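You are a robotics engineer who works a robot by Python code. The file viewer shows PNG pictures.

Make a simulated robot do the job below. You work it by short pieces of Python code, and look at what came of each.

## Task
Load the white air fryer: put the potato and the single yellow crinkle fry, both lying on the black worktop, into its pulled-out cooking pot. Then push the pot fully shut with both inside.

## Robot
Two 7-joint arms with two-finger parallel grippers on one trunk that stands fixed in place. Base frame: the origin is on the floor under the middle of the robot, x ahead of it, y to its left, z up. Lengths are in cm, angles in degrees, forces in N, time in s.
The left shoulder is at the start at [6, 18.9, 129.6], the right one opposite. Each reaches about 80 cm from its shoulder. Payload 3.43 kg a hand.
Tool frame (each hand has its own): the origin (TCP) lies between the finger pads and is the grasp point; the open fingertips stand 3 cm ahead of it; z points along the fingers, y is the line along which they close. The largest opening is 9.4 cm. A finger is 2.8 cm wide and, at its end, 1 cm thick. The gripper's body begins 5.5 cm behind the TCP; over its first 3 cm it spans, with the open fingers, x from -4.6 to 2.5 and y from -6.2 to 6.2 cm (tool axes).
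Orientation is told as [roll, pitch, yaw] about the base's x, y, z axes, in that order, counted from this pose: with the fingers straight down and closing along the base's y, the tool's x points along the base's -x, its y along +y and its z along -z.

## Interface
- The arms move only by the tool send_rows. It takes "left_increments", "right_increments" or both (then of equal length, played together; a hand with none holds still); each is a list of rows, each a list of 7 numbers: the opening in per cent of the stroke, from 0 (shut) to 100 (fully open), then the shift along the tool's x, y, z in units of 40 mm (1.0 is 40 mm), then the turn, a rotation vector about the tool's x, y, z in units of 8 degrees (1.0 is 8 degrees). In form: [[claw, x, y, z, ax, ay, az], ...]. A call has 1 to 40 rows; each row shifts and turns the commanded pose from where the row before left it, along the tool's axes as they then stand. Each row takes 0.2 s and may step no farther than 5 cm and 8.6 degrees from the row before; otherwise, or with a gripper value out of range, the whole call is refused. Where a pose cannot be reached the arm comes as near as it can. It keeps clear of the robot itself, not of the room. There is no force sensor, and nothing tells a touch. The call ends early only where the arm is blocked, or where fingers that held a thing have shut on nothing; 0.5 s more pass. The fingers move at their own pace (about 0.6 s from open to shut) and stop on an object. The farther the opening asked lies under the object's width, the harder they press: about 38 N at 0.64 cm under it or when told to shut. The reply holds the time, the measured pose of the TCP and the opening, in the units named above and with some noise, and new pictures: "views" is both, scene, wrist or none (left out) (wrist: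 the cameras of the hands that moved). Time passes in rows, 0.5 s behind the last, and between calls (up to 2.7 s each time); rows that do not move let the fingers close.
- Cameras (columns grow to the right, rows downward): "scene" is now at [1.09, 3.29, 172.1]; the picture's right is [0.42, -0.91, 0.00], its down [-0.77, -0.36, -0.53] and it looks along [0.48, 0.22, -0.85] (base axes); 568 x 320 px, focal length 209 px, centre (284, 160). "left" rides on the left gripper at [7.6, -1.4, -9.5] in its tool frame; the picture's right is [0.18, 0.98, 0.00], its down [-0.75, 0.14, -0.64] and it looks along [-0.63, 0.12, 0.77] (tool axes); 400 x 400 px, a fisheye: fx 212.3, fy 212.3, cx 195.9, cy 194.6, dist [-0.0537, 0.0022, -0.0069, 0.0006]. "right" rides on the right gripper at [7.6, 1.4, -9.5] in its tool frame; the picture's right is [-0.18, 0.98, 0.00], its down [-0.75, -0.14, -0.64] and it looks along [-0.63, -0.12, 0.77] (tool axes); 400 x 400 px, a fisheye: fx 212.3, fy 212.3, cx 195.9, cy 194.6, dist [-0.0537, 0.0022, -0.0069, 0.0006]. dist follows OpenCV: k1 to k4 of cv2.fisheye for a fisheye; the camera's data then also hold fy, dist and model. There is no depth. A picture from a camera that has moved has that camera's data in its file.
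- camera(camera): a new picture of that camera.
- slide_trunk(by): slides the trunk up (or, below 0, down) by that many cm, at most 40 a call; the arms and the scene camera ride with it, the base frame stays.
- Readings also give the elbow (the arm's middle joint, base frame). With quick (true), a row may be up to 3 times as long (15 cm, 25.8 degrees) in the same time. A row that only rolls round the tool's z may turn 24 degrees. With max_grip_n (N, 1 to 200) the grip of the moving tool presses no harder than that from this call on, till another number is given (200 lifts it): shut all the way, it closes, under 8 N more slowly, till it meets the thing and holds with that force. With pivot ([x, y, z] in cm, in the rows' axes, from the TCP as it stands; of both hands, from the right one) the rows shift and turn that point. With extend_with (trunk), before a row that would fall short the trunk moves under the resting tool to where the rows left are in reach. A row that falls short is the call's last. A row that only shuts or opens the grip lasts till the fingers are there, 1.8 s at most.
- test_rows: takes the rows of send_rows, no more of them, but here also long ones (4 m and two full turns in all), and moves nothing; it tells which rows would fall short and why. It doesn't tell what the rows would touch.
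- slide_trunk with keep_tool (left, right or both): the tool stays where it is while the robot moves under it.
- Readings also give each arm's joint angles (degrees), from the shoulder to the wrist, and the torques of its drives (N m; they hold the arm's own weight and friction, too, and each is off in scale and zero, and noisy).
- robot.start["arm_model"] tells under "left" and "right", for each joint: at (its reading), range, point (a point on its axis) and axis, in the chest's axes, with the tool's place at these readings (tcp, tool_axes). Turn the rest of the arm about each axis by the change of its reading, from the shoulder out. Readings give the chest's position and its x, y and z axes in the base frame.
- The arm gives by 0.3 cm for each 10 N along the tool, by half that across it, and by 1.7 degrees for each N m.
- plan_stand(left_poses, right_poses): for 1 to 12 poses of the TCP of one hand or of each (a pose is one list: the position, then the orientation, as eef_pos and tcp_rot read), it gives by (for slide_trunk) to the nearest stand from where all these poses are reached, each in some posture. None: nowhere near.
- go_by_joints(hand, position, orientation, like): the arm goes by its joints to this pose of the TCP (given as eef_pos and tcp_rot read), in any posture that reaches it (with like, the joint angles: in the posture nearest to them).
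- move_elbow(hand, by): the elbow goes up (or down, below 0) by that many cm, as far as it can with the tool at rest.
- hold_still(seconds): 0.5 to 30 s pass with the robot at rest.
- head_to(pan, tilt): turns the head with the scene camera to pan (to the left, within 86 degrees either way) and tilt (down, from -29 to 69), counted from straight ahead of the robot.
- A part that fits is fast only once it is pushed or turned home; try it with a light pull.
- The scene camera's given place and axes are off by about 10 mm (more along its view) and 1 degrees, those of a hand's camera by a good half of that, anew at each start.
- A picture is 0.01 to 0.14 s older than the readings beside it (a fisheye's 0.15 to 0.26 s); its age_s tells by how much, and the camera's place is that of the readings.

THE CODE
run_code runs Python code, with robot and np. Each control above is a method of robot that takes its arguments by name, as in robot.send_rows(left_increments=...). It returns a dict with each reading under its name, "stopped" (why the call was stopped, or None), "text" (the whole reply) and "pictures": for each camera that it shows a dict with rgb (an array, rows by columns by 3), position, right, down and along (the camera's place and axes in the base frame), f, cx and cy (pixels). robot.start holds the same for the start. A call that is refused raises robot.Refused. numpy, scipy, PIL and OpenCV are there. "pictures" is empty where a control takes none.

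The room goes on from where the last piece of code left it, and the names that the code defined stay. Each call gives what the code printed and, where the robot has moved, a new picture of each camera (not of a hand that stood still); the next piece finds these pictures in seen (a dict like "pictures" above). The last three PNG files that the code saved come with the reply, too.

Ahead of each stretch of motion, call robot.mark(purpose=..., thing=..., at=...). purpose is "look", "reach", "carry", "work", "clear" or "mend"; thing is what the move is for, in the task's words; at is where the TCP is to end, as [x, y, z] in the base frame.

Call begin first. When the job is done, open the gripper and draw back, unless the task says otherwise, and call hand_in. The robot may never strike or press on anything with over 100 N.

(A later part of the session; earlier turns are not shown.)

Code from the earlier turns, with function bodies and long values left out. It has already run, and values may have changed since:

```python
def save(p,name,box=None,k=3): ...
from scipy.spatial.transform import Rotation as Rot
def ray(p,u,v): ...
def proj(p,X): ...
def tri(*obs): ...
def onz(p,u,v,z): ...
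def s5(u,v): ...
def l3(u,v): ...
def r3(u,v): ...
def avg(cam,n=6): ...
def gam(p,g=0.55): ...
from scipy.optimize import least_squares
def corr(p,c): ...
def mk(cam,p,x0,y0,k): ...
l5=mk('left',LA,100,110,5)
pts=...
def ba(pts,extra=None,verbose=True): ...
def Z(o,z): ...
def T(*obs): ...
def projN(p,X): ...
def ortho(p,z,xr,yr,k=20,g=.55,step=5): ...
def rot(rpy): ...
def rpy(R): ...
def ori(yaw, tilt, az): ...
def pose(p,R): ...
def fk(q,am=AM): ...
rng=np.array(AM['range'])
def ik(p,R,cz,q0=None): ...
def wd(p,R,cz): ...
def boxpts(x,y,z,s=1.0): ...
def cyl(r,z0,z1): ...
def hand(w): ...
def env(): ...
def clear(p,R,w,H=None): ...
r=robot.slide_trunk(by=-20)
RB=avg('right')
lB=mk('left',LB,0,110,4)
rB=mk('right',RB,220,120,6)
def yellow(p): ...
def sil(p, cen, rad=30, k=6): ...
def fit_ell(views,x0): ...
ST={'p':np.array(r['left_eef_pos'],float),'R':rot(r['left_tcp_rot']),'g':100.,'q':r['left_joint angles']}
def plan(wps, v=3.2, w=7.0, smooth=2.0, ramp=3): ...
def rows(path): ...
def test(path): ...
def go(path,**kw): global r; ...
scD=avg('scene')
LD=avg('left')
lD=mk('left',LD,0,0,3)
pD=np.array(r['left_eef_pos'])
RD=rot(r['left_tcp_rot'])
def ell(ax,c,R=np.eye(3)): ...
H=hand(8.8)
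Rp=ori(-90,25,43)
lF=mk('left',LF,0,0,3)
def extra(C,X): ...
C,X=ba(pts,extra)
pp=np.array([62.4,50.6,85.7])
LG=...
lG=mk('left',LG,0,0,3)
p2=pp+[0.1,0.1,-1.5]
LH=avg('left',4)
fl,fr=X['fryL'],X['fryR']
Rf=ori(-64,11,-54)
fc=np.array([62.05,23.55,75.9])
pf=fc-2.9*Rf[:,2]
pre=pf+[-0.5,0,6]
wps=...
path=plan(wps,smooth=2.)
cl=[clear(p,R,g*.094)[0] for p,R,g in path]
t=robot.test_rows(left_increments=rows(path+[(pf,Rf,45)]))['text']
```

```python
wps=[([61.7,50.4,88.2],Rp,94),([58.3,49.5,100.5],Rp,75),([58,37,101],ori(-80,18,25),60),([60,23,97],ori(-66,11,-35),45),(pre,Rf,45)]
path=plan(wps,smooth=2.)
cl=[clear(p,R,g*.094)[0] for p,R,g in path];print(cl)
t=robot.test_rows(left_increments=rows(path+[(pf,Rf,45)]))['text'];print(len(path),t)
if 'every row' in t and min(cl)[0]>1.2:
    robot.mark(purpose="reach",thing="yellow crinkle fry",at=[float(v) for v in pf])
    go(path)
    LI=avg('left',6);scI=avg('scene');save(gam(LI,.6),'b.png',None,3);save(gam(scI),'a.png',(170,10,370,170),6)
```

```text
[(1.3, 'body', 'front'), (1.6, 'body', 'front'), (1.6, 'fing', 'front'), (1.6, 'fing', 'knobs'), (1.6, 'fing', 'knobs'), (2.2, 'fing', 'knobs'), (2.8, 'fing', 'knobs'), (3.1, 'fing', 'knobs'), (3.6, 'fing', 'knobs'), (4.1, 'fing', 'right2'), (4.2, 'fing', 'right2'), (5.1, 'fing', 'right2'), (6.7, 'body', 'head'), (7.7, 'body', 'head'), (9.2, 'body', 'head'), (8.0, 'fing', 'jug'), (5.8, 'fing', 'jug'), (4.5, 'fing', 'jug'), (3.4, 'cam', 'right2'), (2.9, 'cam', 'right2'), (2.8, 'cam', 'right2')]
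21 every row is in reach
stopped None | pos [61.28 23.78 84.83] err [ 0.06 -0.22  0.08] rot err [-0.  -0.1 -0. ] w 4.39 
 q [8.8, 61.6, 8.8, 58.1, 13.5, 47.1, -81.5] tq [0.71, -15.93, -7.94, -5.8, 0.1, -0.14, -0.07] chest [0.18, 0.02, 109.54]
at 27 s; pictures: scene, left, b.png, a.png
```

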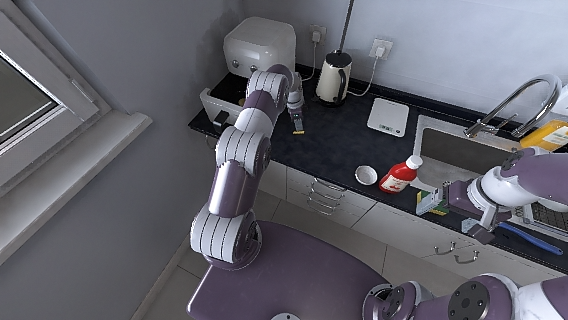

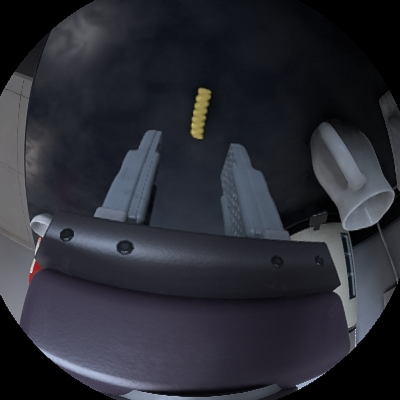

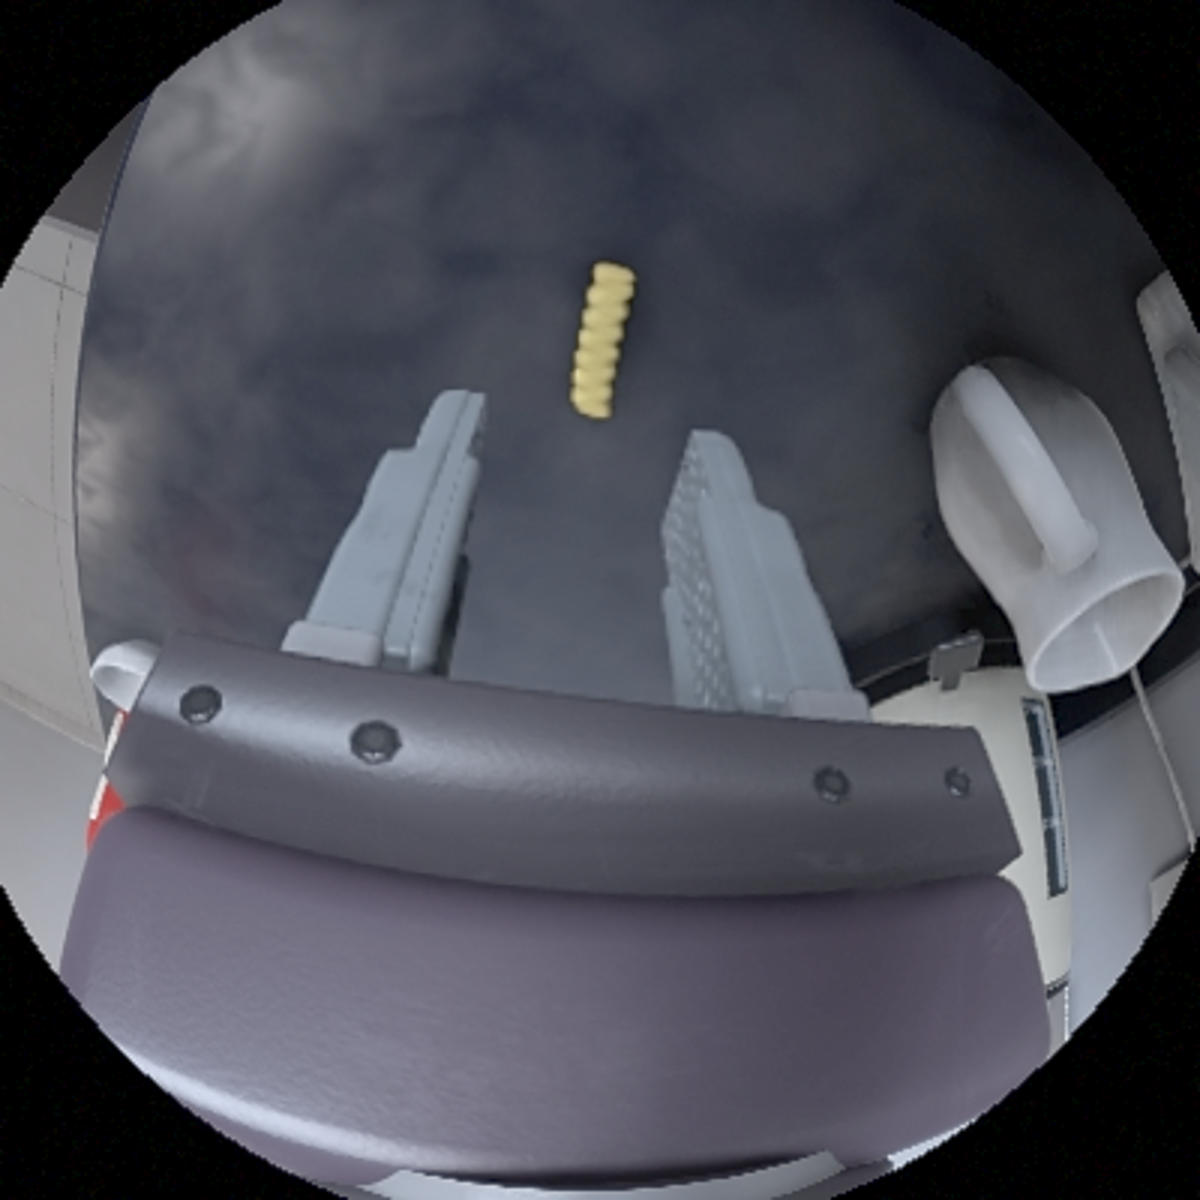

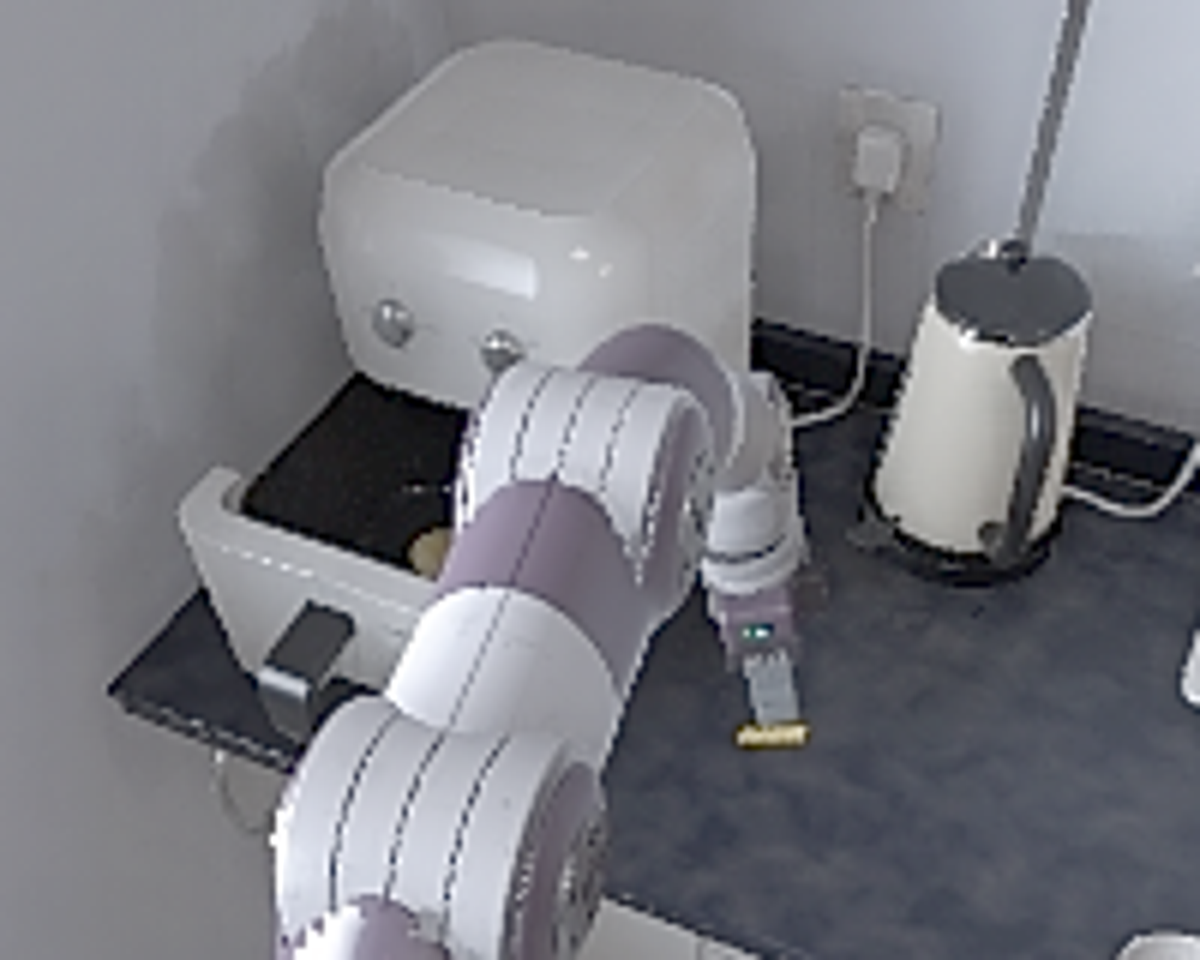

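```python
lI=mk('left',LI,0,0,3)
pts['fryL']+=[lI(616,265)];pts['fryR']+=[lI(591,416)]
pts['jug']+=[lI(1107,628)]
C,X=ba(pts,extra)
LIc=corr(LI,C['left']);LDc=corr(LD,C['left'])
z=(X['fryL'][2]+X['fryR'][2])/2
save(np.hstack([ortho(p,z,(57,67),(18,29),40,.7,1) for p in (LIc,LDc,corr(RB,C['right']))]),'a.png',k=1)
save(gam(LI,.7),'b.png',(170,75,230,150),12)
for z in (76,75.5,75,74.5): print(z,'edge',Z(lI(77,430),z),Z(lD(100,345),z),Z(lB(750,288),z),Z(lB(150,205),z),Z(l5(400,112),z),Z(rB(850,127),z))
```

```text
scene [-0.44 -0.33 -0.06  0.31  0.47  0.2 ]
left [ 0.28  0.31  0.45 -0.78  0.13 -0.41]
right [-0.06 -0.31  0.43  0.64  0.05 -0.16]
fryL [60.88 25.94 75.72] [0.1 0.1 0.3] [0.2, 0.6, 0.4, 0.3, 0.4, 0.1]
fryR [63.54 21.23 75.86] [0.1 0.1 0.2] [0.4, 0.4, 0.4, 0.4, 0.2]
bowl [ 51.21 -10.12  77.97] [0.2 0.2 0.4] [0.2, 0.2, 0.2, 0.3]
btn [ 80.81 -18.65  77.13] [0.3 0.3 0.3] [0.1, 0.6, 0.3, 0.3, 0.2, 0.2]
sinkc [ 98.1  -27.14  76.1 ] [0.7 0.4 0.6] [0.4, 0.1, 0.3]
cap [ 50.89 -20.11  96.17] [0.6 0.2 0.8] [0.7, 0.4]
sponge1 [ 53.5  -31.1   77.78] [0.8 0.4 1.5] [0.2, 0.1]
sponge2 [ 46.82 -39.74  80.59] [0.9 0.8 2. ] [0.0, 0.0]
brush [ 49.92 -77.08  76.72] [1.9 3.3 3.8] [0.3, 0.3]
potR [55.59 38.73 92.58] [0.3 0.1 0.4] [0.9, 0.4, 0.1, 0.2]
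logo [48.82 45.23 89.47] [0.5 0.2 0.7] [0.3, 0.1, 0.2]
jug [74.82 31.21 85.28] [0.3 0.1 0.2] [0.5, 0.2, 0.4, 0.4, 0.1]
disp [ 80.9  -13.2   76.94] [0.3 0.2 0.4] [0.4, 0.1, 0.3, 0.2, 0.1]
hand1 [ 50.54 -59.19  52.15] [1.6 2.1 4.4] [0.1, 0.1]
hand2 [ 50.05 -67.62  53.74] [2.  3.2 5.5] [0.1, 0.1]
fryerfoot [72.49 38.25 78.23] [0.7 0.7 0.9] [0.8, 0.5]
fryercorner [74.9  38.59 92.04] [0.8 0.7 0.7] [1.3, 0.9]
eye [57.6   3.58 78.24] [0.3 0.2 0.3] [0.2, 0.1, 0.1, 0.1]
knobL [67.75 56.64 98.58] [0.5 0.1 0.4] [0.1, 0.1, 0.0]
knobR [67.24 47.27 99.11] [1.6 1.1 1.5] [0.0, 0.0]
h2L [50.34  9.73 54.83] [0.2 0.2 0.4] [0.4, 0.2, 0.3]
h2R [50.6  -6.59 54.4 ] [0.2 0.2 0.4] [0.2, 0.1, 0.4]
wtcorner [45.08 75.49 74.06] [0.4 0.6 0.6] [0.3, 0.2, 0.1]
eye2 [59.98  0.73 80.4 ] [0.1 0.1 0.5] [0.0, 0.1]
hbR [49.69 50.9  88.52] [0.7 0.4 0.9] [0.4, 0.2]
hbL [48.77 53.98 89.42] [0.8 0.5 1. ] [0.1, 0.0]
hfR [42.5  50.13 88.51] [0.1 0.1 0.2] [0.3, 0.3, 0.1]
hfL [42.59 53.79 88.84] [0.1 0.1 0.2] [0.2, 0.2, 0.1]
hlow [42.16 50.33 82.65] [0.3 0.2 0.4] [0.2, 0.4, 0.3]
hlowbase [49.56 50.83 80.72] [0.7 0.4 1. ] [0.2, 0.1]
76 edge [45.21  9.59 76.  ] [45.03 17.66 76.  ] [43.73 41.03 76.  ] [43.68 11.55 76.  ] [44.3  38.55 76.  ] [44.12 12.93 76.  ]
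75.5 edge [44.88  8.94 75.5 ] [44.71 17.95 75.5 ] [44.11 41.08 75.5 ] [44.05 11.05 75.5 ] [44.53 38.55 75.5 ] [44.39 13.43 75.5 ]
75 edge [44.55  8.29 75.  ] [44.39 18.23 75.  ] [44.48 41.13 75.  ] [44.43 10.56 75.  ] [44.75 38.55 75.  ] [44.66 13.93 75.  ]
74.5 edge [44.22  7.64 74.5 ] [44.08 18.51 74.5 ] [44.86 41.17 74.5 ] [44.8  10.07 74.5 ] [44.97 38.55 74.5 ] [44.93 14.44 74.5 ]
at 27 s; pictures: a.png, b.png
```

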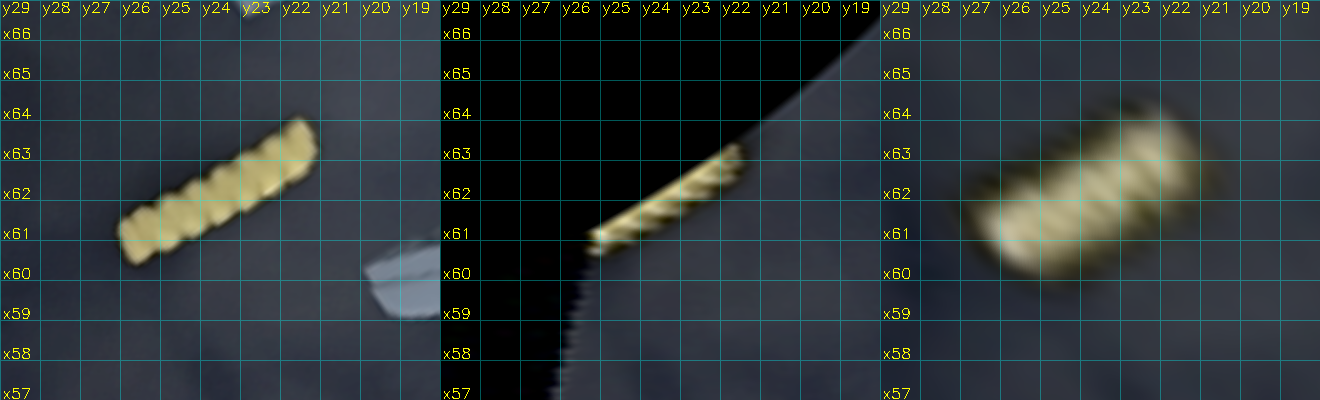

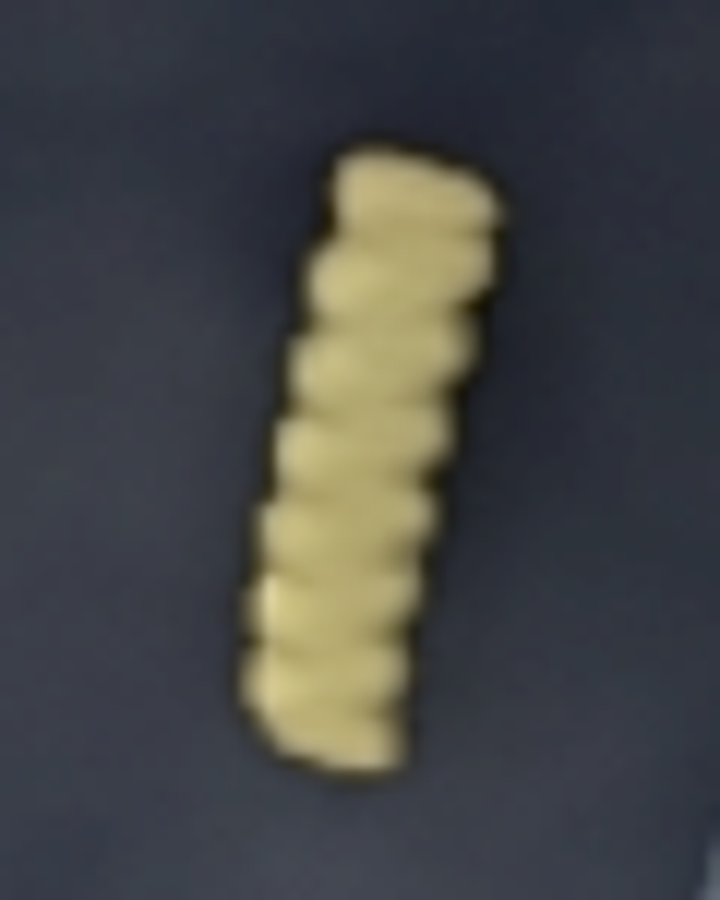

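```python
Rf=ori(-61,9,-51);pf=np.array([62.2,23.65,75.5])-3*Rf[:,2];print(pf,clear(pf,Rf,3.5))
path=plan([(pf,Rf,36)],v=1.6,ramp=2)+[(pf,Rf,0.)]
t=robot.test_rows(left_increments=rows(path))['text'];print(len(path),t)
if 'every row' in t:
    robot.mark(purpose="reach",thing="yellow crinkle fry",at=[float(v) for v in pf])
    go(path,max_grip_n=8)
    LJ=avg('left',4);save(gam(LJ,.6),'b.png',(100,70,300,250),5)
```

```text
[61.9046578  24.01471724 78.46306502] [(1.1, 'body', 'jug'), (2.9, 'cam', 'right2'), (3.3, 'fing', 'jug')]
7 every row is in reach
stopped None | pos [61.84 23.78 78.98] err [-0.06 -0.23  0.52] rot err [0.1 0.4 0.5] w 0.98 
 q [7.9, 72.5, 7.3, 49.7, 10.5, 46.7, -75.4] tq [1.17, -12.19, -5.67, -4.96, -0.34, -1.58, -0.14] chest [0.02, -0.11, 109.58]
at 31 s; pictures: scene, left, b.png
```

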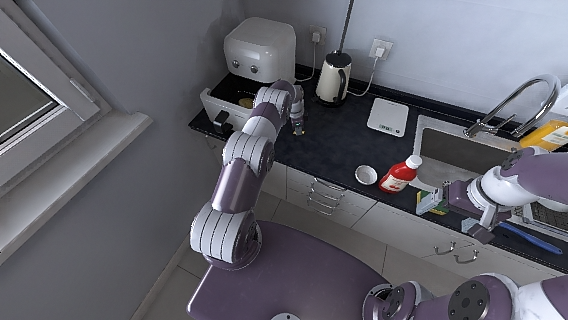

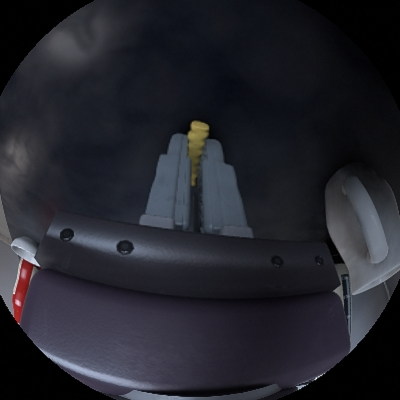

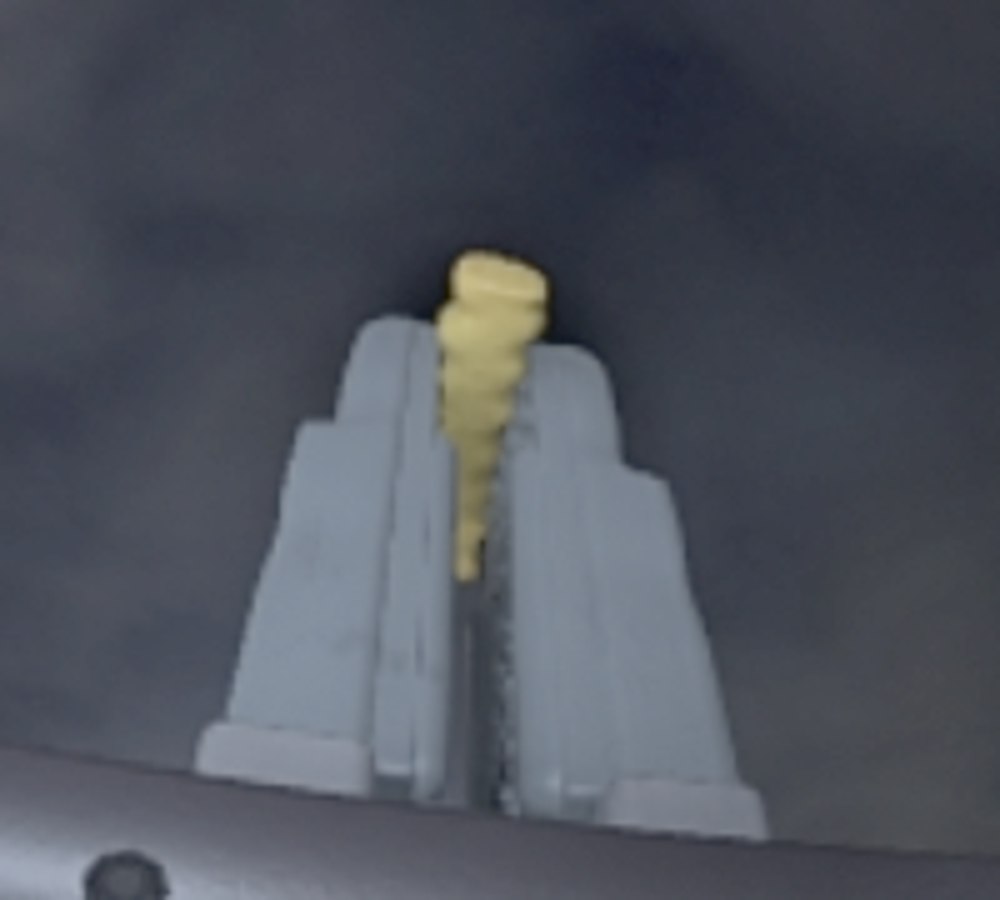

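```python
scJ=avg('scene',4)
LHc=corr(LH,C['left']);scJc=corr(scJ,C['scene'])
# potato outline in the release picture (2x) and in the scene picture
oH=np.array([(400,190),(440,205),(475,235),(494,290),(485,350),(450,400),(410,435),(370,444),(325,425),(303,380),(296,320),(308,265),(345,212)])/2-.5
save(gam(scJ,.5),'a.png',(225,80,275,120),20)
print(fit_ell([(LHc,oH)],[63,51,82,4.6,3.5,2.4,90]))
def fitfix():
    rays=[ray(LHc,*uv) for uv in oH];O=np.array([a for a,b in rays]);D=np.array([b for a,b in rays]);ax=np.array([4.6,3.55,2.45])
    def f(x):
        R=Rot.from_euler('z',x[3],degrees=True).as_matrix();o=(O-x[:3])@R/ax;d=D@R/ax;d/=np.linalg.norm(d,axis=1)[:,None]
        return np.linalg.norm(o-d*(o*d).sum(1)[:,None],axis=1)-1
    return least_squares(f,[63,51,82,90]).x
PO=fitfix();print(PO)
# body width from the hand camera
LDc=corr(LD,C['left'])
for uv in [(172,632),(975,727),(1022,858),(105,773),(125,808),(1010,878)]:
    o,d=ray(LDc,uv[0]/3-.5,uv[1]/3-.5);o=RD.T@(o-pD);d=RD.T@d
    print(uv,(o+d*(2.5-o[0])/d[0]).round(1),(o+d*(1.8-o[0])/d[0]).round(1))
```

```text
(array([58.27, 54.84, 94.46, -0.  , -0.  ,  0.  , 79.71]), np.float64(0.0))
[63.94134666 51.13505222 81.26981616 85.81583997]
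(172, 632) [ 2.5 -4.6 -5.8] [ 1.8 -5.1 -5.3]
(975, 727) [ 2.5  4.5 -5.7] [ 1.8  5.4 -5.1]
(1022, 858) [ 2.5  4.5 -7.6] [ 1.8  5.4 -7.3]
(105, 773) [ 2.5 -4.6 -7.6] [ 1.8 -5.1 -7.3]
(125, 808) [ 2.5 -4.2 -7.8] [ 1.8 -4.7 -7.6]
(1010, 878) [ 2.5  4.2 -7.8] [ 1.8  5.  -7.5]
at 31 s; pictures: a.png
```

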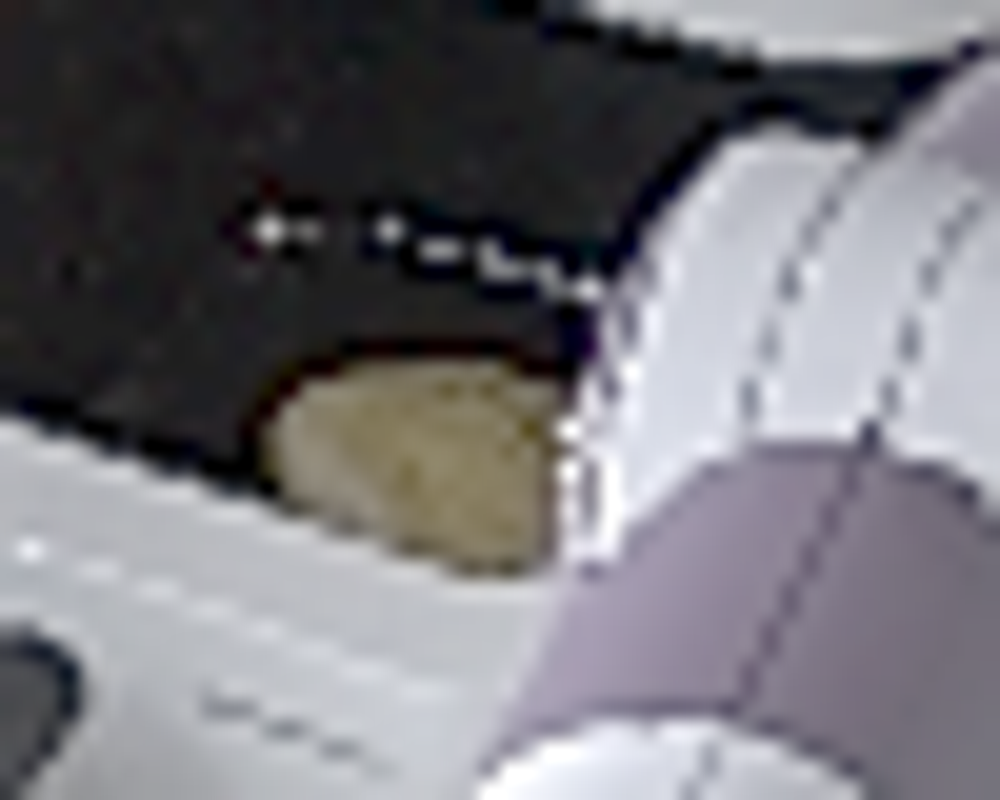

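```python
from scipy.optimize import differential_evolution
def hand2(w,s=1.2):
    h=w/2
    return {'fing':np.vstack([boxpts((-1.4,1.4),(sg*h,sg*(h+1)),(0,3.3),s) for sg in(1,-1)]+[boxpts((-1.4,1.4),(sg*h,sg*(h+1.5)),(-6,0),s) for sg in(1,-1)]),
     'body':boxpts((-4.6,2.6),(-4.7,4.7),(-11.5,-5.5),s),
     'cam':np.vstack([boxpts((6,10.7),(-3.6,.9),(-13,-8.7),s),boxpts((3,7),(-2.5,1),(-14,-11),s)]),'wrist':cyl(4.6,-20,-11.5)}
fry_t=(boxpts((-2.7,2.7),(-.6,.6),(-.55,.55),.6)@Rot.from_euler('z',-61,degrees=True).as_matrix().T+[62.15,23.55,76.1]-np.array(r['left_eef_pos']))@Rf
print(fry_t.mean(0))
H2=hand2(2.4);HP=np.vstack(list(H2.values()));E=[(np.array(a),np.array(b)) for a,b in env().values()]
def dbox(W):
    m=9
    for lo,hi in E[:7]:
        d=np.maximum(lo-W,W-hi);m=min(m,(np.linalg.norm(np.maximum(d,0),axis=1)+np.minimum(d.max(1),0)).min())
    return m
PC=np.array([63.8,51.1,81.6]);PAx=np.array([3.6,4.7,2.6])
def dpot(W):
    q=W-PC;n=np.linalg.norm(q/PAx,axis=1);return ((n-1)*n/np.linalg.norm(q/PAx**2,axis=1)).min()
print('last reach',wd(p2,Rp,109.6))
def ev(x):
    R=ori(*x[3:]);p=x[:3];W=HP@R.T+p;F=fry_t@R.T+p;F2=F.copy();F2[:,2]=PC[2]
    return F[:,2].mean(),dbox(W),dpot(W),dbox(F),dpot(F2),np.linalg.norm(p-20.5*R[:,2]-[6.06,18.85,109.6]),min(W[:,2].min(),F[:,2].min())
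def cost(x):
    z,a,b,c,d,w,lo=ev(x)
    return z+10*(max(0,1.4-a)+max(0,.8-b)+max(0,.8-c)+max(0,.1-d)+max(0,w-57.2)+max(0,79.6-lo))+.02*x[4]
for yr in ((-130,-50),(-180,-130),(-50,0),(40,130)):
    o=differential_evolution(cost,[(55,68),(43,60),(81,92),yr,(5,45),(-30,100)],popsize=12,maxiter=90,seed=1,tol=1e-5,polish=False)
    print(o.x.round(1),np.round(ev(o.x),1))
```

```text
[0.09676574 0.08059275 2.90302277]
last reach 56.8
[ 57.2  48.1  88.9 -73.6   5.1  45.5] [86.   1.4  3.   3.8  2.5 57.2 84.9]
[  56.7   48.8   88.9 -140.5    5.    51.5] [86.   1.4  3.2  2.2  0.7 57.2 84.8]
[56.5 48.1 85.8 -1.   5.1 76.8] [82.9  1.4  2.3  1.4  1.3 57.2 82. ]
[59.3 45.3 86.1 89.7  8.1 -3.6] [83.2  1.4  0.8  1.2  0.7 57.1 82.2]
at 31 s; pictures: none, as the robot has not moved
```

```python
def ev(x,cz=109.6):
    R=ori(*x[3:6]);p=x[:3];W=HP@R.T+p;F=fry_t@R.T+p;F2=F.copy();F2[:,2]=np.minimum(F2[:,2],PC[2])
    w=p-20.5*R[:,2]-[6.06,18.85,cz];d=np.linalg.norm(w);el=np.arcsin(w[2]/d)
    be=np.arccos(np.clip((27.27**2+d*d-32.1**2)/(2*27.27*d),-1,1));e=el-be-np.radians(3.5)
    h=w[:2]/np.linalg.norm(w[:2]);fa=np.r_[h*np.cos(e),np.sin(e)]
    return F[:,2].mean(),dbox(W),dpot(W),dbox(F),dpot(F2),d,min(W[:,2].min(),F[:,2].min()),np.degrees(np.arccos(fa@R[:,2]))
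print(np.round(ev(np.r_[p2,-90,25,43]),1))
def cost(x,cz):
    z,a,b,c,d,w,lo,j6=ev(x,cz)
    return z+10*(max(0,1.3-a)+max(0,.7-b)+max(0,.7-c)+max(0,.1-d)+max(0,w-57.3)+max(0,79.6-lo))+max(0,j6-52)+.02*x[4]
for cz in (109.6,101):
  for ys,yr in (((53,60),(-130,-50)),((53,60),(-180,-130)),((53,60),(-50,0)),((43,53),(-130,0))):
    o=differential_evolution(cost,[(55,68),ys,(81,92),yr,(5,50),(-30,100)],args=(cz,),popsize=12,maxiter=100,seed=1,tol=1e-5,polish=False)
    print(cz,o.x.round(1),np.round(ev(o.x,cz),1))
```

```text
[81.6  1.8 -2.8  7.6 -4.1 56.8 79.8 37.6]
109.6 [ 62.4  56.6  84.  -82.3  37.1  55.8] [81.8  1.3  0.7  2.1  0.2 57.3 79.6 30.6]
109.6 [  56.8   53.1   89.7 -152.    14.    33.6] [86.9  1.3  3.6  2.5  0.8 56.2 85.3 51.9]
109.6 [ 59.6  55.   86.4 -48.2  38.8  82.2] [84.2  1.3  1.9  3.8  0.1 57.3 82.1 49.2]
109.6 [57.2 48.  86.6 -0.5  9.3 26.3] [83.7  1.3  1.8  2.5  0.4 55.6 83.  52. ]
101 [ 62.4  56.8  84.  -80.4  34.   53. ] [81.6  1.3  0.8  1.9  0.2 57.3 79.6 39.7]
101 [  65.4   56.6   84.2 -130.2   39.5   32.1] [82.   1.3  0.7  2.9  0.7 57.3 79.6 29.5]
101 [57.3 53.2 88.2 -0.1 20.9 57.1] [85.5  1.3  2.2  2.8  0.2 55.4 84.2 51.8]
101 [ 58.3  46.6  88.7  -2.8  23.3 -13.9] [86.   1.3  2.7  4.2  0.1 53.8 84.8 52. ]
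at 31 s; pictures: none, as the robot has not moved
```

```python
Rq=ori(-84,37,55);pq=np.array([62.4,56.8,84.5]);qa=np.array([58.8,54.8,99.5])
print(np.round(ev(np.r_[pq,-84,37,55]),1))
H3=dict(hand2(1.0));H3['fry']=fry_t
wps=[(pf+[-.8,-.3,8],Rf,0),([59.5,26,97],ori(-66,15,0),0),([58.8,38,100.5],ori(-75,25,40),0),(qa,Rq,0)]
path=plan(wps,smooth=2.5);full=plan(wps+[(pq,Rq,0)],smooth=1.)
cl=[clear(p,R,0,H3)[0] for p,R,g in path];print(cl);print([clear(p,R,0,H3)[0] for p,R,g in full[-8:]])
t=robot.test_rows(left_increments=rows(path+[(pq,Rq,0)]))['text'];print(len(path),t)
if 'every row' in t and min(cl[3:])[0]>1.5:
    robot.mark(purpose="carry",thing="yellow crinkle fry",at=[float(v) for v in pq])
    go(path)
    LK=avg('left',6);scK=avg('scene',3);save(gam(LK,.5),'b.png',None,3);save(gam(scK),'a.png',(170,10,370,170),5)
```

```text
[82.3  1.4  1.   1.9  0.1 57.3 80.1 30.5]
[(2.1, 'body', 'jug'), (2.3, 'body', 'jug'), (3.1, 'cam', 'right2'), (3.4, 'cam', 'right2'), (4.6, 'cam', 'right2'), (6.2, 'fing', 'jug'), (7.8, 'fing', 'jug'), (9.1, 'fry', 'jug'), (7.0, 'fry', 'right2'), (5.4, 'fry', 'right2'), (4.8, 'fing', 'right2'), (4.3, 'fing', 'right'), (3.5, 'fry', 'right'), (3.8, 'fry', 'right'), (4.9, 'fing', 'knobs'), (4.7, 'body', 'knobs'), (4.6, 'body', 'knobs'), (4.6, 'body', 'knobs'), (4.5, 'body', 'knobs')]
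[(4.6, 'body', 'knobs'), (4.1, 'body', 'knobs'), (3.4, 'body', 'knobs'), (2.7, 'body', 'front'), (2.2, 'body', 'front'), (1.8, 'body', 'front'), (1.5, 'body', 'front'), (1.4, 'body', 'front')]
19 every row is in reach
stopped None | pos [58.92 54.68 99.63] err [ 0.12 -0.12  0.13] rot err [-0.   0.   0.1] w 0.97 
 q [29.3, 50.4, 2.9, 66.1, -31.3, 30.1, -90.1] tq [0.03, -15.22, -8.1, -6.82, -0.4, -0.57, -0.02] chest [0.2, 0.12, 109.48]
at 36 s; pictures: scene, left, b.png, a.png
```

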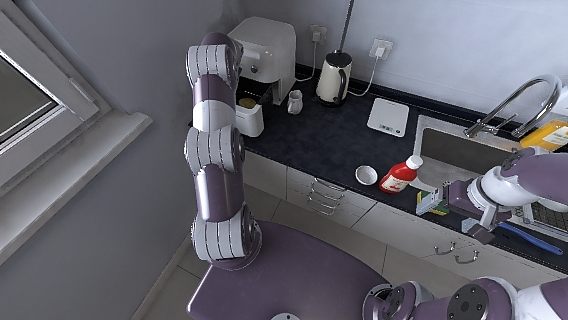

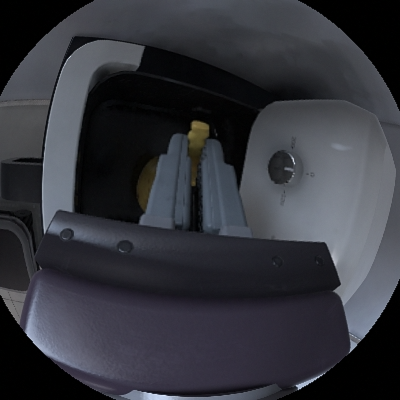

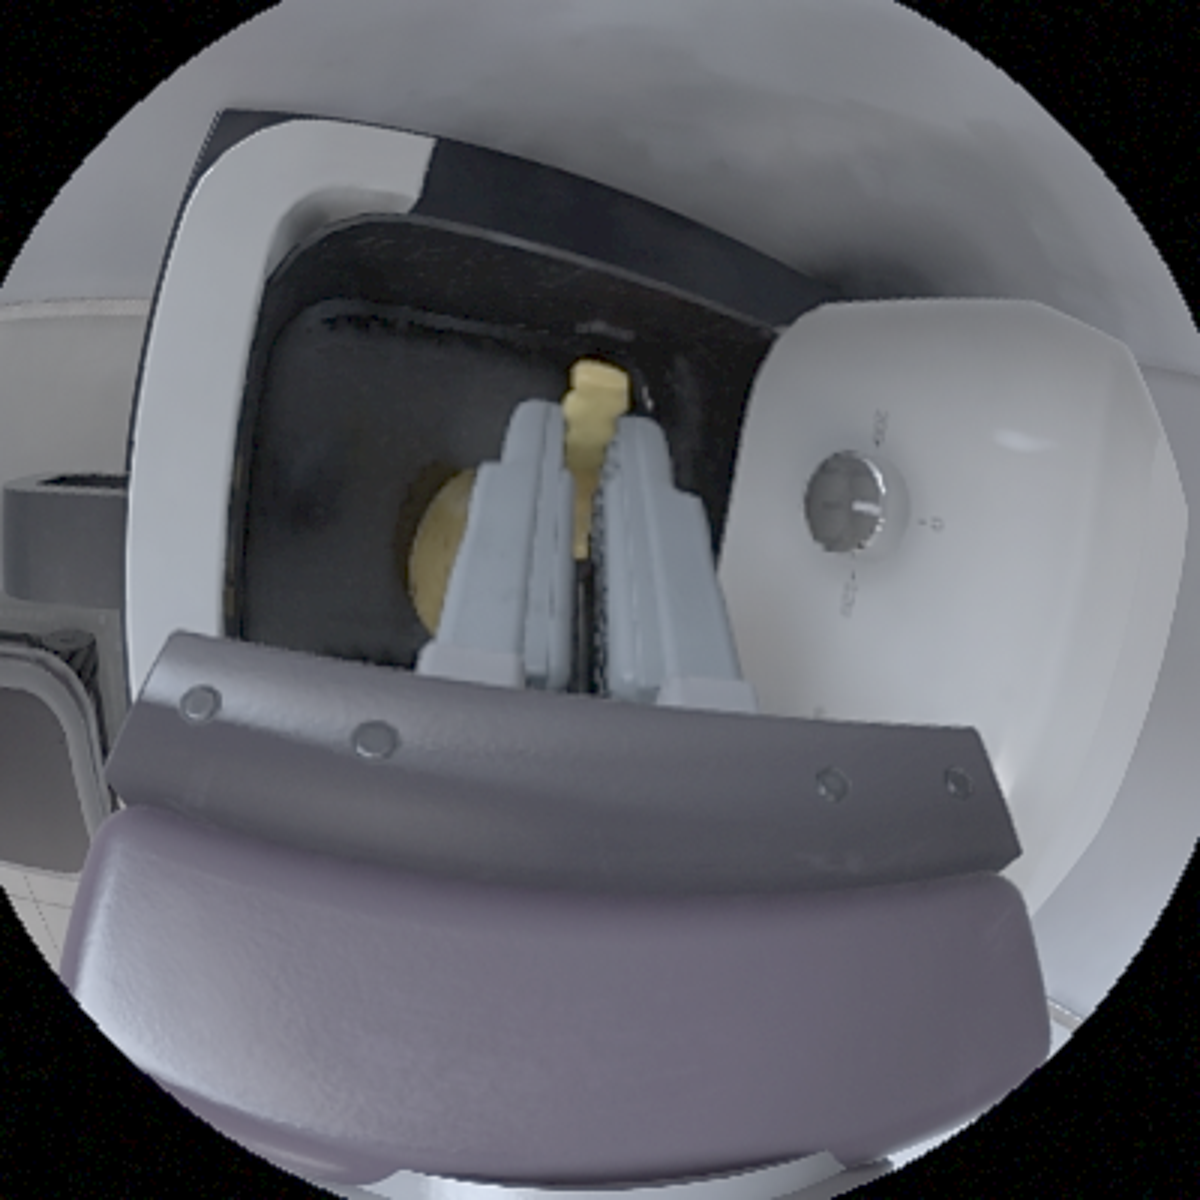

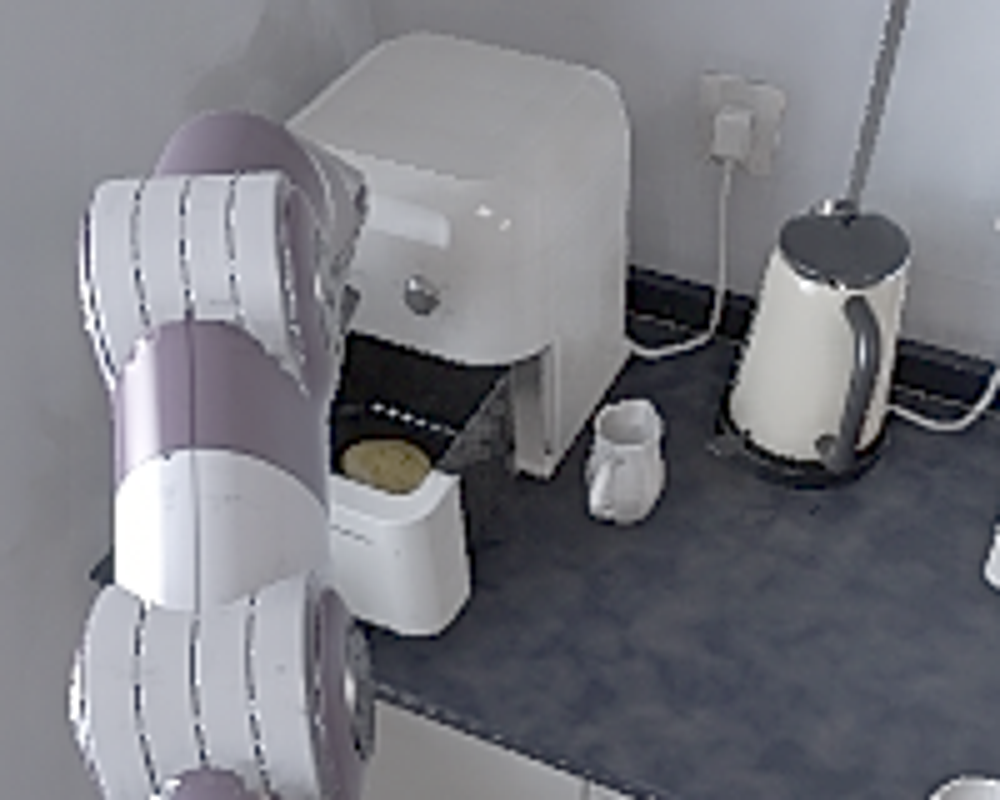

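```python
lK=mk('left',LK,0,0,3)
print(Z(lK(232,450),92.6),Z(lK(438,140),92.6),Z(lK(735,480),92.9),Z(lK(410,570),81.6),Z(lK(470,470),81.6),Z(lK(600,267),91.4))
path=plan([(pq,Rq,0)],v=2.2,ramp=3)+[(pq,Rq,18.),(pq,Rq,28.)]
t=robot.test_rows(left_increments=rows(path))['text'];print(len(path),t)
if 'every row' in t and abs(Z(lK(232,450),92.6)[0]-52.1)<.5:
    go(path)
    LM=avg('left',6);save(gam(LM,.45),'b.png',None,3)
```

```text
[52.03 55.52 92.6 ] [55.87 65.49 92.6 ] [68.49 56.72 92.9 ] [60.25 50.29 81.6 ] [62.5  55.23 81.6 ] [62.5  63.09 91.4 ]
13 every row is in reach
stopped None | pos [62.32 56.74 84.47] err [-0.08 -0.06 -0.03] rot err [-0.1  0.1  0. ] w 2.67 
 q [29.4, 77.8, 1.0, 43.6, -34.2, 27.6, -86.9] tq [0.47, -17.18, -8.45, -6.67, -0.38, -0.53, -0.12] chest [0.22, 0.14, 109.48]
at 39 s; pictures: scene, left, b.png
```

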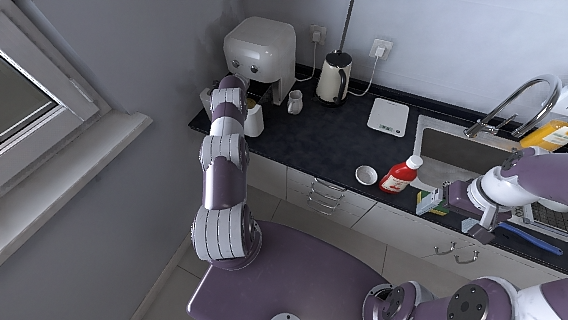

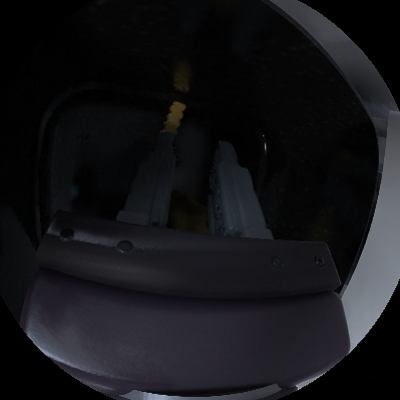

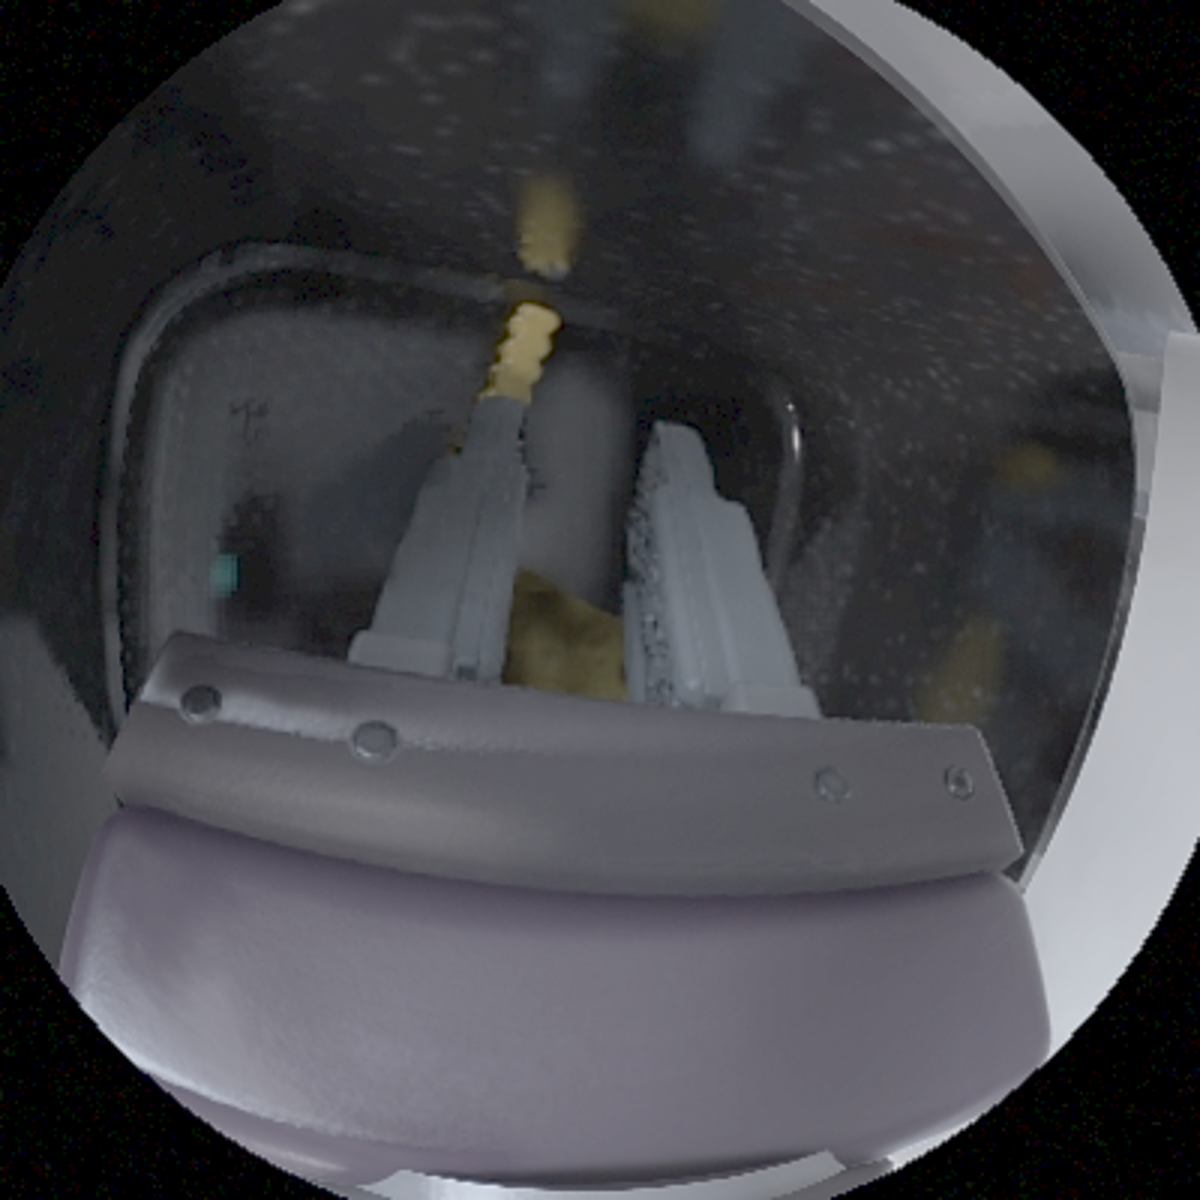

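```python
def ik3(p,R,q0,j3,cz=109.5):
    q0=np.array(q0,float);c=np.array([.2,.1,cz])
    def f(q):
        a,b,_=fk(q);return np.r_[a+c-p,20*Rot.from_matrix(b@R.T).as_rotvec(),0.0005*(q-q0),.02*(q[2]-j3)]
    o=least_squares(f,np.clip(q0,rng[:,0]+.1,rng[:,1]-.1),bounds=(rng[:,0],rng[:,1]));return o.x.round(1),round(float(np.linalg.norm(o.fun[:6])),2)
for yaw,t,az in ((-82,68,8),(-82,60,8),(-78,65,12),(-120,65,8),(-172,65,8)):
    Rh=ori(yaw,t,az)
    for x in (39.5,50,61.7):
        p=np.array([x,52,86])-3.2*Rh[:,2];q,e=ik3(p,Rh,[55,45,15,100,-50,-55,yaw+20],10);print(yaw,t,az,x,q,e,(fk(q)[2][3]+[0,0,109.5]).round())
print(Z(('scene',scD,152,120),95),Z(('scene',scD,152,120),90),Z(('scene',scD,140,112),90),Z(('scene',scD,140,112),95))
```

```text
-82 68 8 39.5 [ 68.8  55.6  10.  115.  -60.6 -68.2 -90.5] 0.0 [ 16.  46. 122.]
-82 68 8 50 [ 53.6  57.5  10.  103.  -48.9 -61.5 -82.2] 0.0 [ 23.  42. 121.]
-82 68 8 61.7 [ 41.6  63.6  10.   80.8 -43.8 -47.8 -71.2] 0.0 [ 29.  39. 118.]
-82 60 8 39.5 [ 66.6  50.2  10.  116.1 -60.5 -58.1 -86.2] 0.0 [ 17.  44. 125.]
-82 60 8 50 [ 52.   53.   10.  103.  -51.3 -50.5 -77.4] 0.0 [ 23.  41. 123.]
-82 60 8 61.7 [ 40.6  60.3  10.   79.7 -50.7 -37.  -63.4] 0.0 [ 29.  38. 120.]
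-78 65 12 39.5 [ 66.6  53.2  10.  118.4 -54.  -65.9 -91.4] 0.0 [ 17.  45. 123.]
-78 65 12 50 [ 51.3  55.2  10.  105.7 -42.6 -58.  -83.2] 0.0 [ 24.  41. 122.]
-78 65 12 61.7 [ 39.6  61.5  10.   83.  -37.7 -43.3 -73.1] 0.0 [ 29.  38. 119.]
-120 65 8 39.5 [  68.1   53.5   10.   115.6  -60.4  -64.5 -127.1] 0.0 [ 17.  45. 123.]
-120 65 8 50 [  53.1   55.7   10.   103.2  -49.6  -57.4 -118.7] 0.0 [ 23.  42. 122.]
-120 65 8 61.7 [  41.2   62.3   10.    80.6  -45.9  -43.8 -106.8] 0.0 [ 29.  39. 118.]
-172 65 8 39.5 [  68.2   36.6   40.5   95.5  -64.   -61.3 -172. ] 0.23 [ 15.  43. 122.]
-172 65 8 50 [  53.1   55.7   10.   103.1  -49.6  -57.4 -170.7] 0.0 [ 23.  42. 122.]
-172 65 8 61.7 [  41.2   62.3   10.    80.6  -45.9  -43.8 -158.8] 0.0 [ 29.  39. 118.]
[29.73 69.55 95.  ] [32.21 75.29 90.  ] [33.56 82.92 90.  ] [30.97 76.56 95.  ]
at 39 s; pictures: none, as the robot has not moved
```

```python
Rh=ori(-82,65,8)
def tcp_for(x): return np.array([x,52.0,85.4])-3.2*Rh[:,2]
ph=tcp_for(39.0);print(ph)
qh,_=ik3(ph,Rh,[68,53,10,115,-60,-64,-90],12)
qo,_=ik3(np.array([58.3,54.6,99.]),Rq,ST['q'],3)
wps=[([58.3,54.6,99.8],Rq,28),([42,53,100.5],Rq,10),([34.5,51.8,95],Rq,0),(ph,Rq,0)]
base=plan(wps,v=2.8,smooth=2.2)
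i0=next(i for i,b in enumerate(base) if b[0][2]>97)
q,_=ik3(base[i0][0],Rq,qo,3);q0=q.copy();path=base[:i0+1]
d=np.r_[0,np.cumsum([np.linalg.norm(a[0]-b[0]) for a,b in zip(base[i0:],base[i0+1:])])];d/=d[-1]
for (p,_,g),s in zip(base[i0+1:],d[1:]):
    qq=q0+(qh-q0)*s
    def f(x):
        qq[[0,1,3]]=x;return fk(qq)[0]+[.2,.1,109.5]-p
    f(least_squares(f,q[[0,1,3]]).x);q=qq.copy();path.append((p,Rot.from_matrix(fk(q)[1]).as_matrix(),g))
path[-1]=(ph,Rh,0.)
for (p,R,g),rw in zip(path,rows(path)): print(p.round(1),R[:,2].round(2),round(g),clear(p,R,0,hand2(g*.094))[0],round(np.linalg.norm(rw[4:])*8,1))
test(path+[(tcp_for(x),Rh,0) for x in (45,50,55,60,62.5)])
```

```text
[36.12803948 51.59637227 86.75237844]
[62.2 56.7 85.2] [ 0.35  0.49 -0.8 ] 28 (1.5, 'body', 'front') 0.0
[61.9 56.5 86.5] [ 0.35  0.49 -0.8 ] 28 (1.7, 'body', 'front') 0.0
[61.3 56.2 88.5] [ 0.35  0.49 -0.8 ] 28 (1.9, 'body', 'front') 0.0
[60.6 55.8 91.2] [ 0.35  0.49 -0.8 ] 28 (2.3, 'body', 'front') 0.0
[59.9 55.5 93.8] [ 0.35  0.49 -0.8 ] 28 (2.8, 'body', 'front') 0.0
[59.1 55.1 96.5] [ 0.35  0.49 -0.8 ] 28 (4.1, 'body', 'knobs') 0.0
[58.  54.7 98.6] [ 0.35  0.49 -0.8 ] 28 (5.1, 'fing', 'knobs') 0.0
[56.  54.4 99.7] [ 0.39  0.48 -0.79] 26 (4.4, 'fing', 'front') 3.0
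[ 53.4  54.1 100. ] [ 0.43  0.46 -0.78] 23 (3.4, 'fing', 'front') 3.0
[ 50.6  53.8 100.1] [ 0.48  0.44 -0.76] 20 (3.5, 'fing', 'front') 3.1
[ 47.9  53.6 100.2] [ 0.52  0.41 -0.75] 16 (3.7, 'fing', 'front') 3.2
[ 45.1  53.3 100.3] [ 0.57  0.39 -0.72] 13 (4.9, 'fing', 'front') 3.4
[ 42.5  53.  100. ] [ 0.61  0.37 -0.7 ] 10 (6.2, 'fing', 'front') 3.4
[40.1 52.7 99. ] [ 0.65  0.33 -0.68] 7 (5.4, 'fing', 'handle') 3.6
[37.8 52.3 97.4] [ 0.69  0.3  -0.66] 4 (4.7, 'fing', 'handle') 4.3
[35.9 52.  95.6] [ 0.72  0.27 -0.63] 1 (4.7, 'fing', 'handle') 4.8
[35.1 51.8 93.5] [ 0.76  0.23 -0.6 ] 0 (4.0, 'fing', 'handle') 4.8
[35.3 51.7 90.8] [ 0.82  0.19 -0.55] 0 (3.2, 'fing', 'handle') 5.8
[35.7 51.6 88.8] [ 0.86  0.15 -0.49] 0 (2.7, 'fing', 'handle') 4.8
[36.  51.6 87.4] [ 0.88  0.13 -0.45] 0 (2.4, 'fing', 'handle') 3.3
[36.1 51.6 86.8] [ 0.9   0.13 -0.42] 0 (2.3, 'fing', 'handle') 1.7
26 every row is in reach
at 39 s; pictures: scene
```

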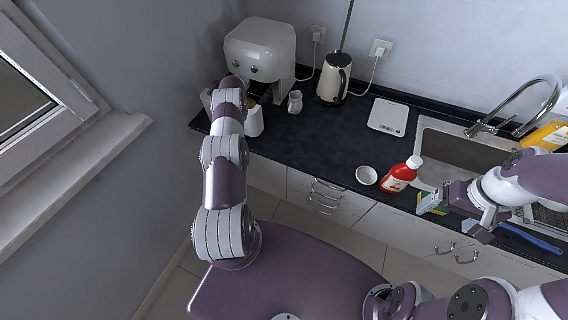

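```python
robot.mark(purpose="reach",thing="cooking pot of the air fryer",at=[float(v) for v in ph])
go(path,max_grip_n=20)
LN=avg('left',6);scN=avg('scene',6);save(gam(LN,.5),'b.png',None,3);save(gam(scN),'a.png',(170,10,370,170),6)
```

```text
stopped None | pos [36.21 51.53 86.63] err [ 0.08 -0.07 -0.12] rot err [-0.2 -0.1 -0.2] w 0.0 
 q [68.7, 52.8, 13.5, 113.4, -61.0, -65.0, -89.5] tq [0.17, -12.79, -5.09, -2.24, 0.01, -1.4, -0.1] chest [0.13, 0.09, 109.67]
at 43 s; pictures: scene, left, b.png, a.png
```

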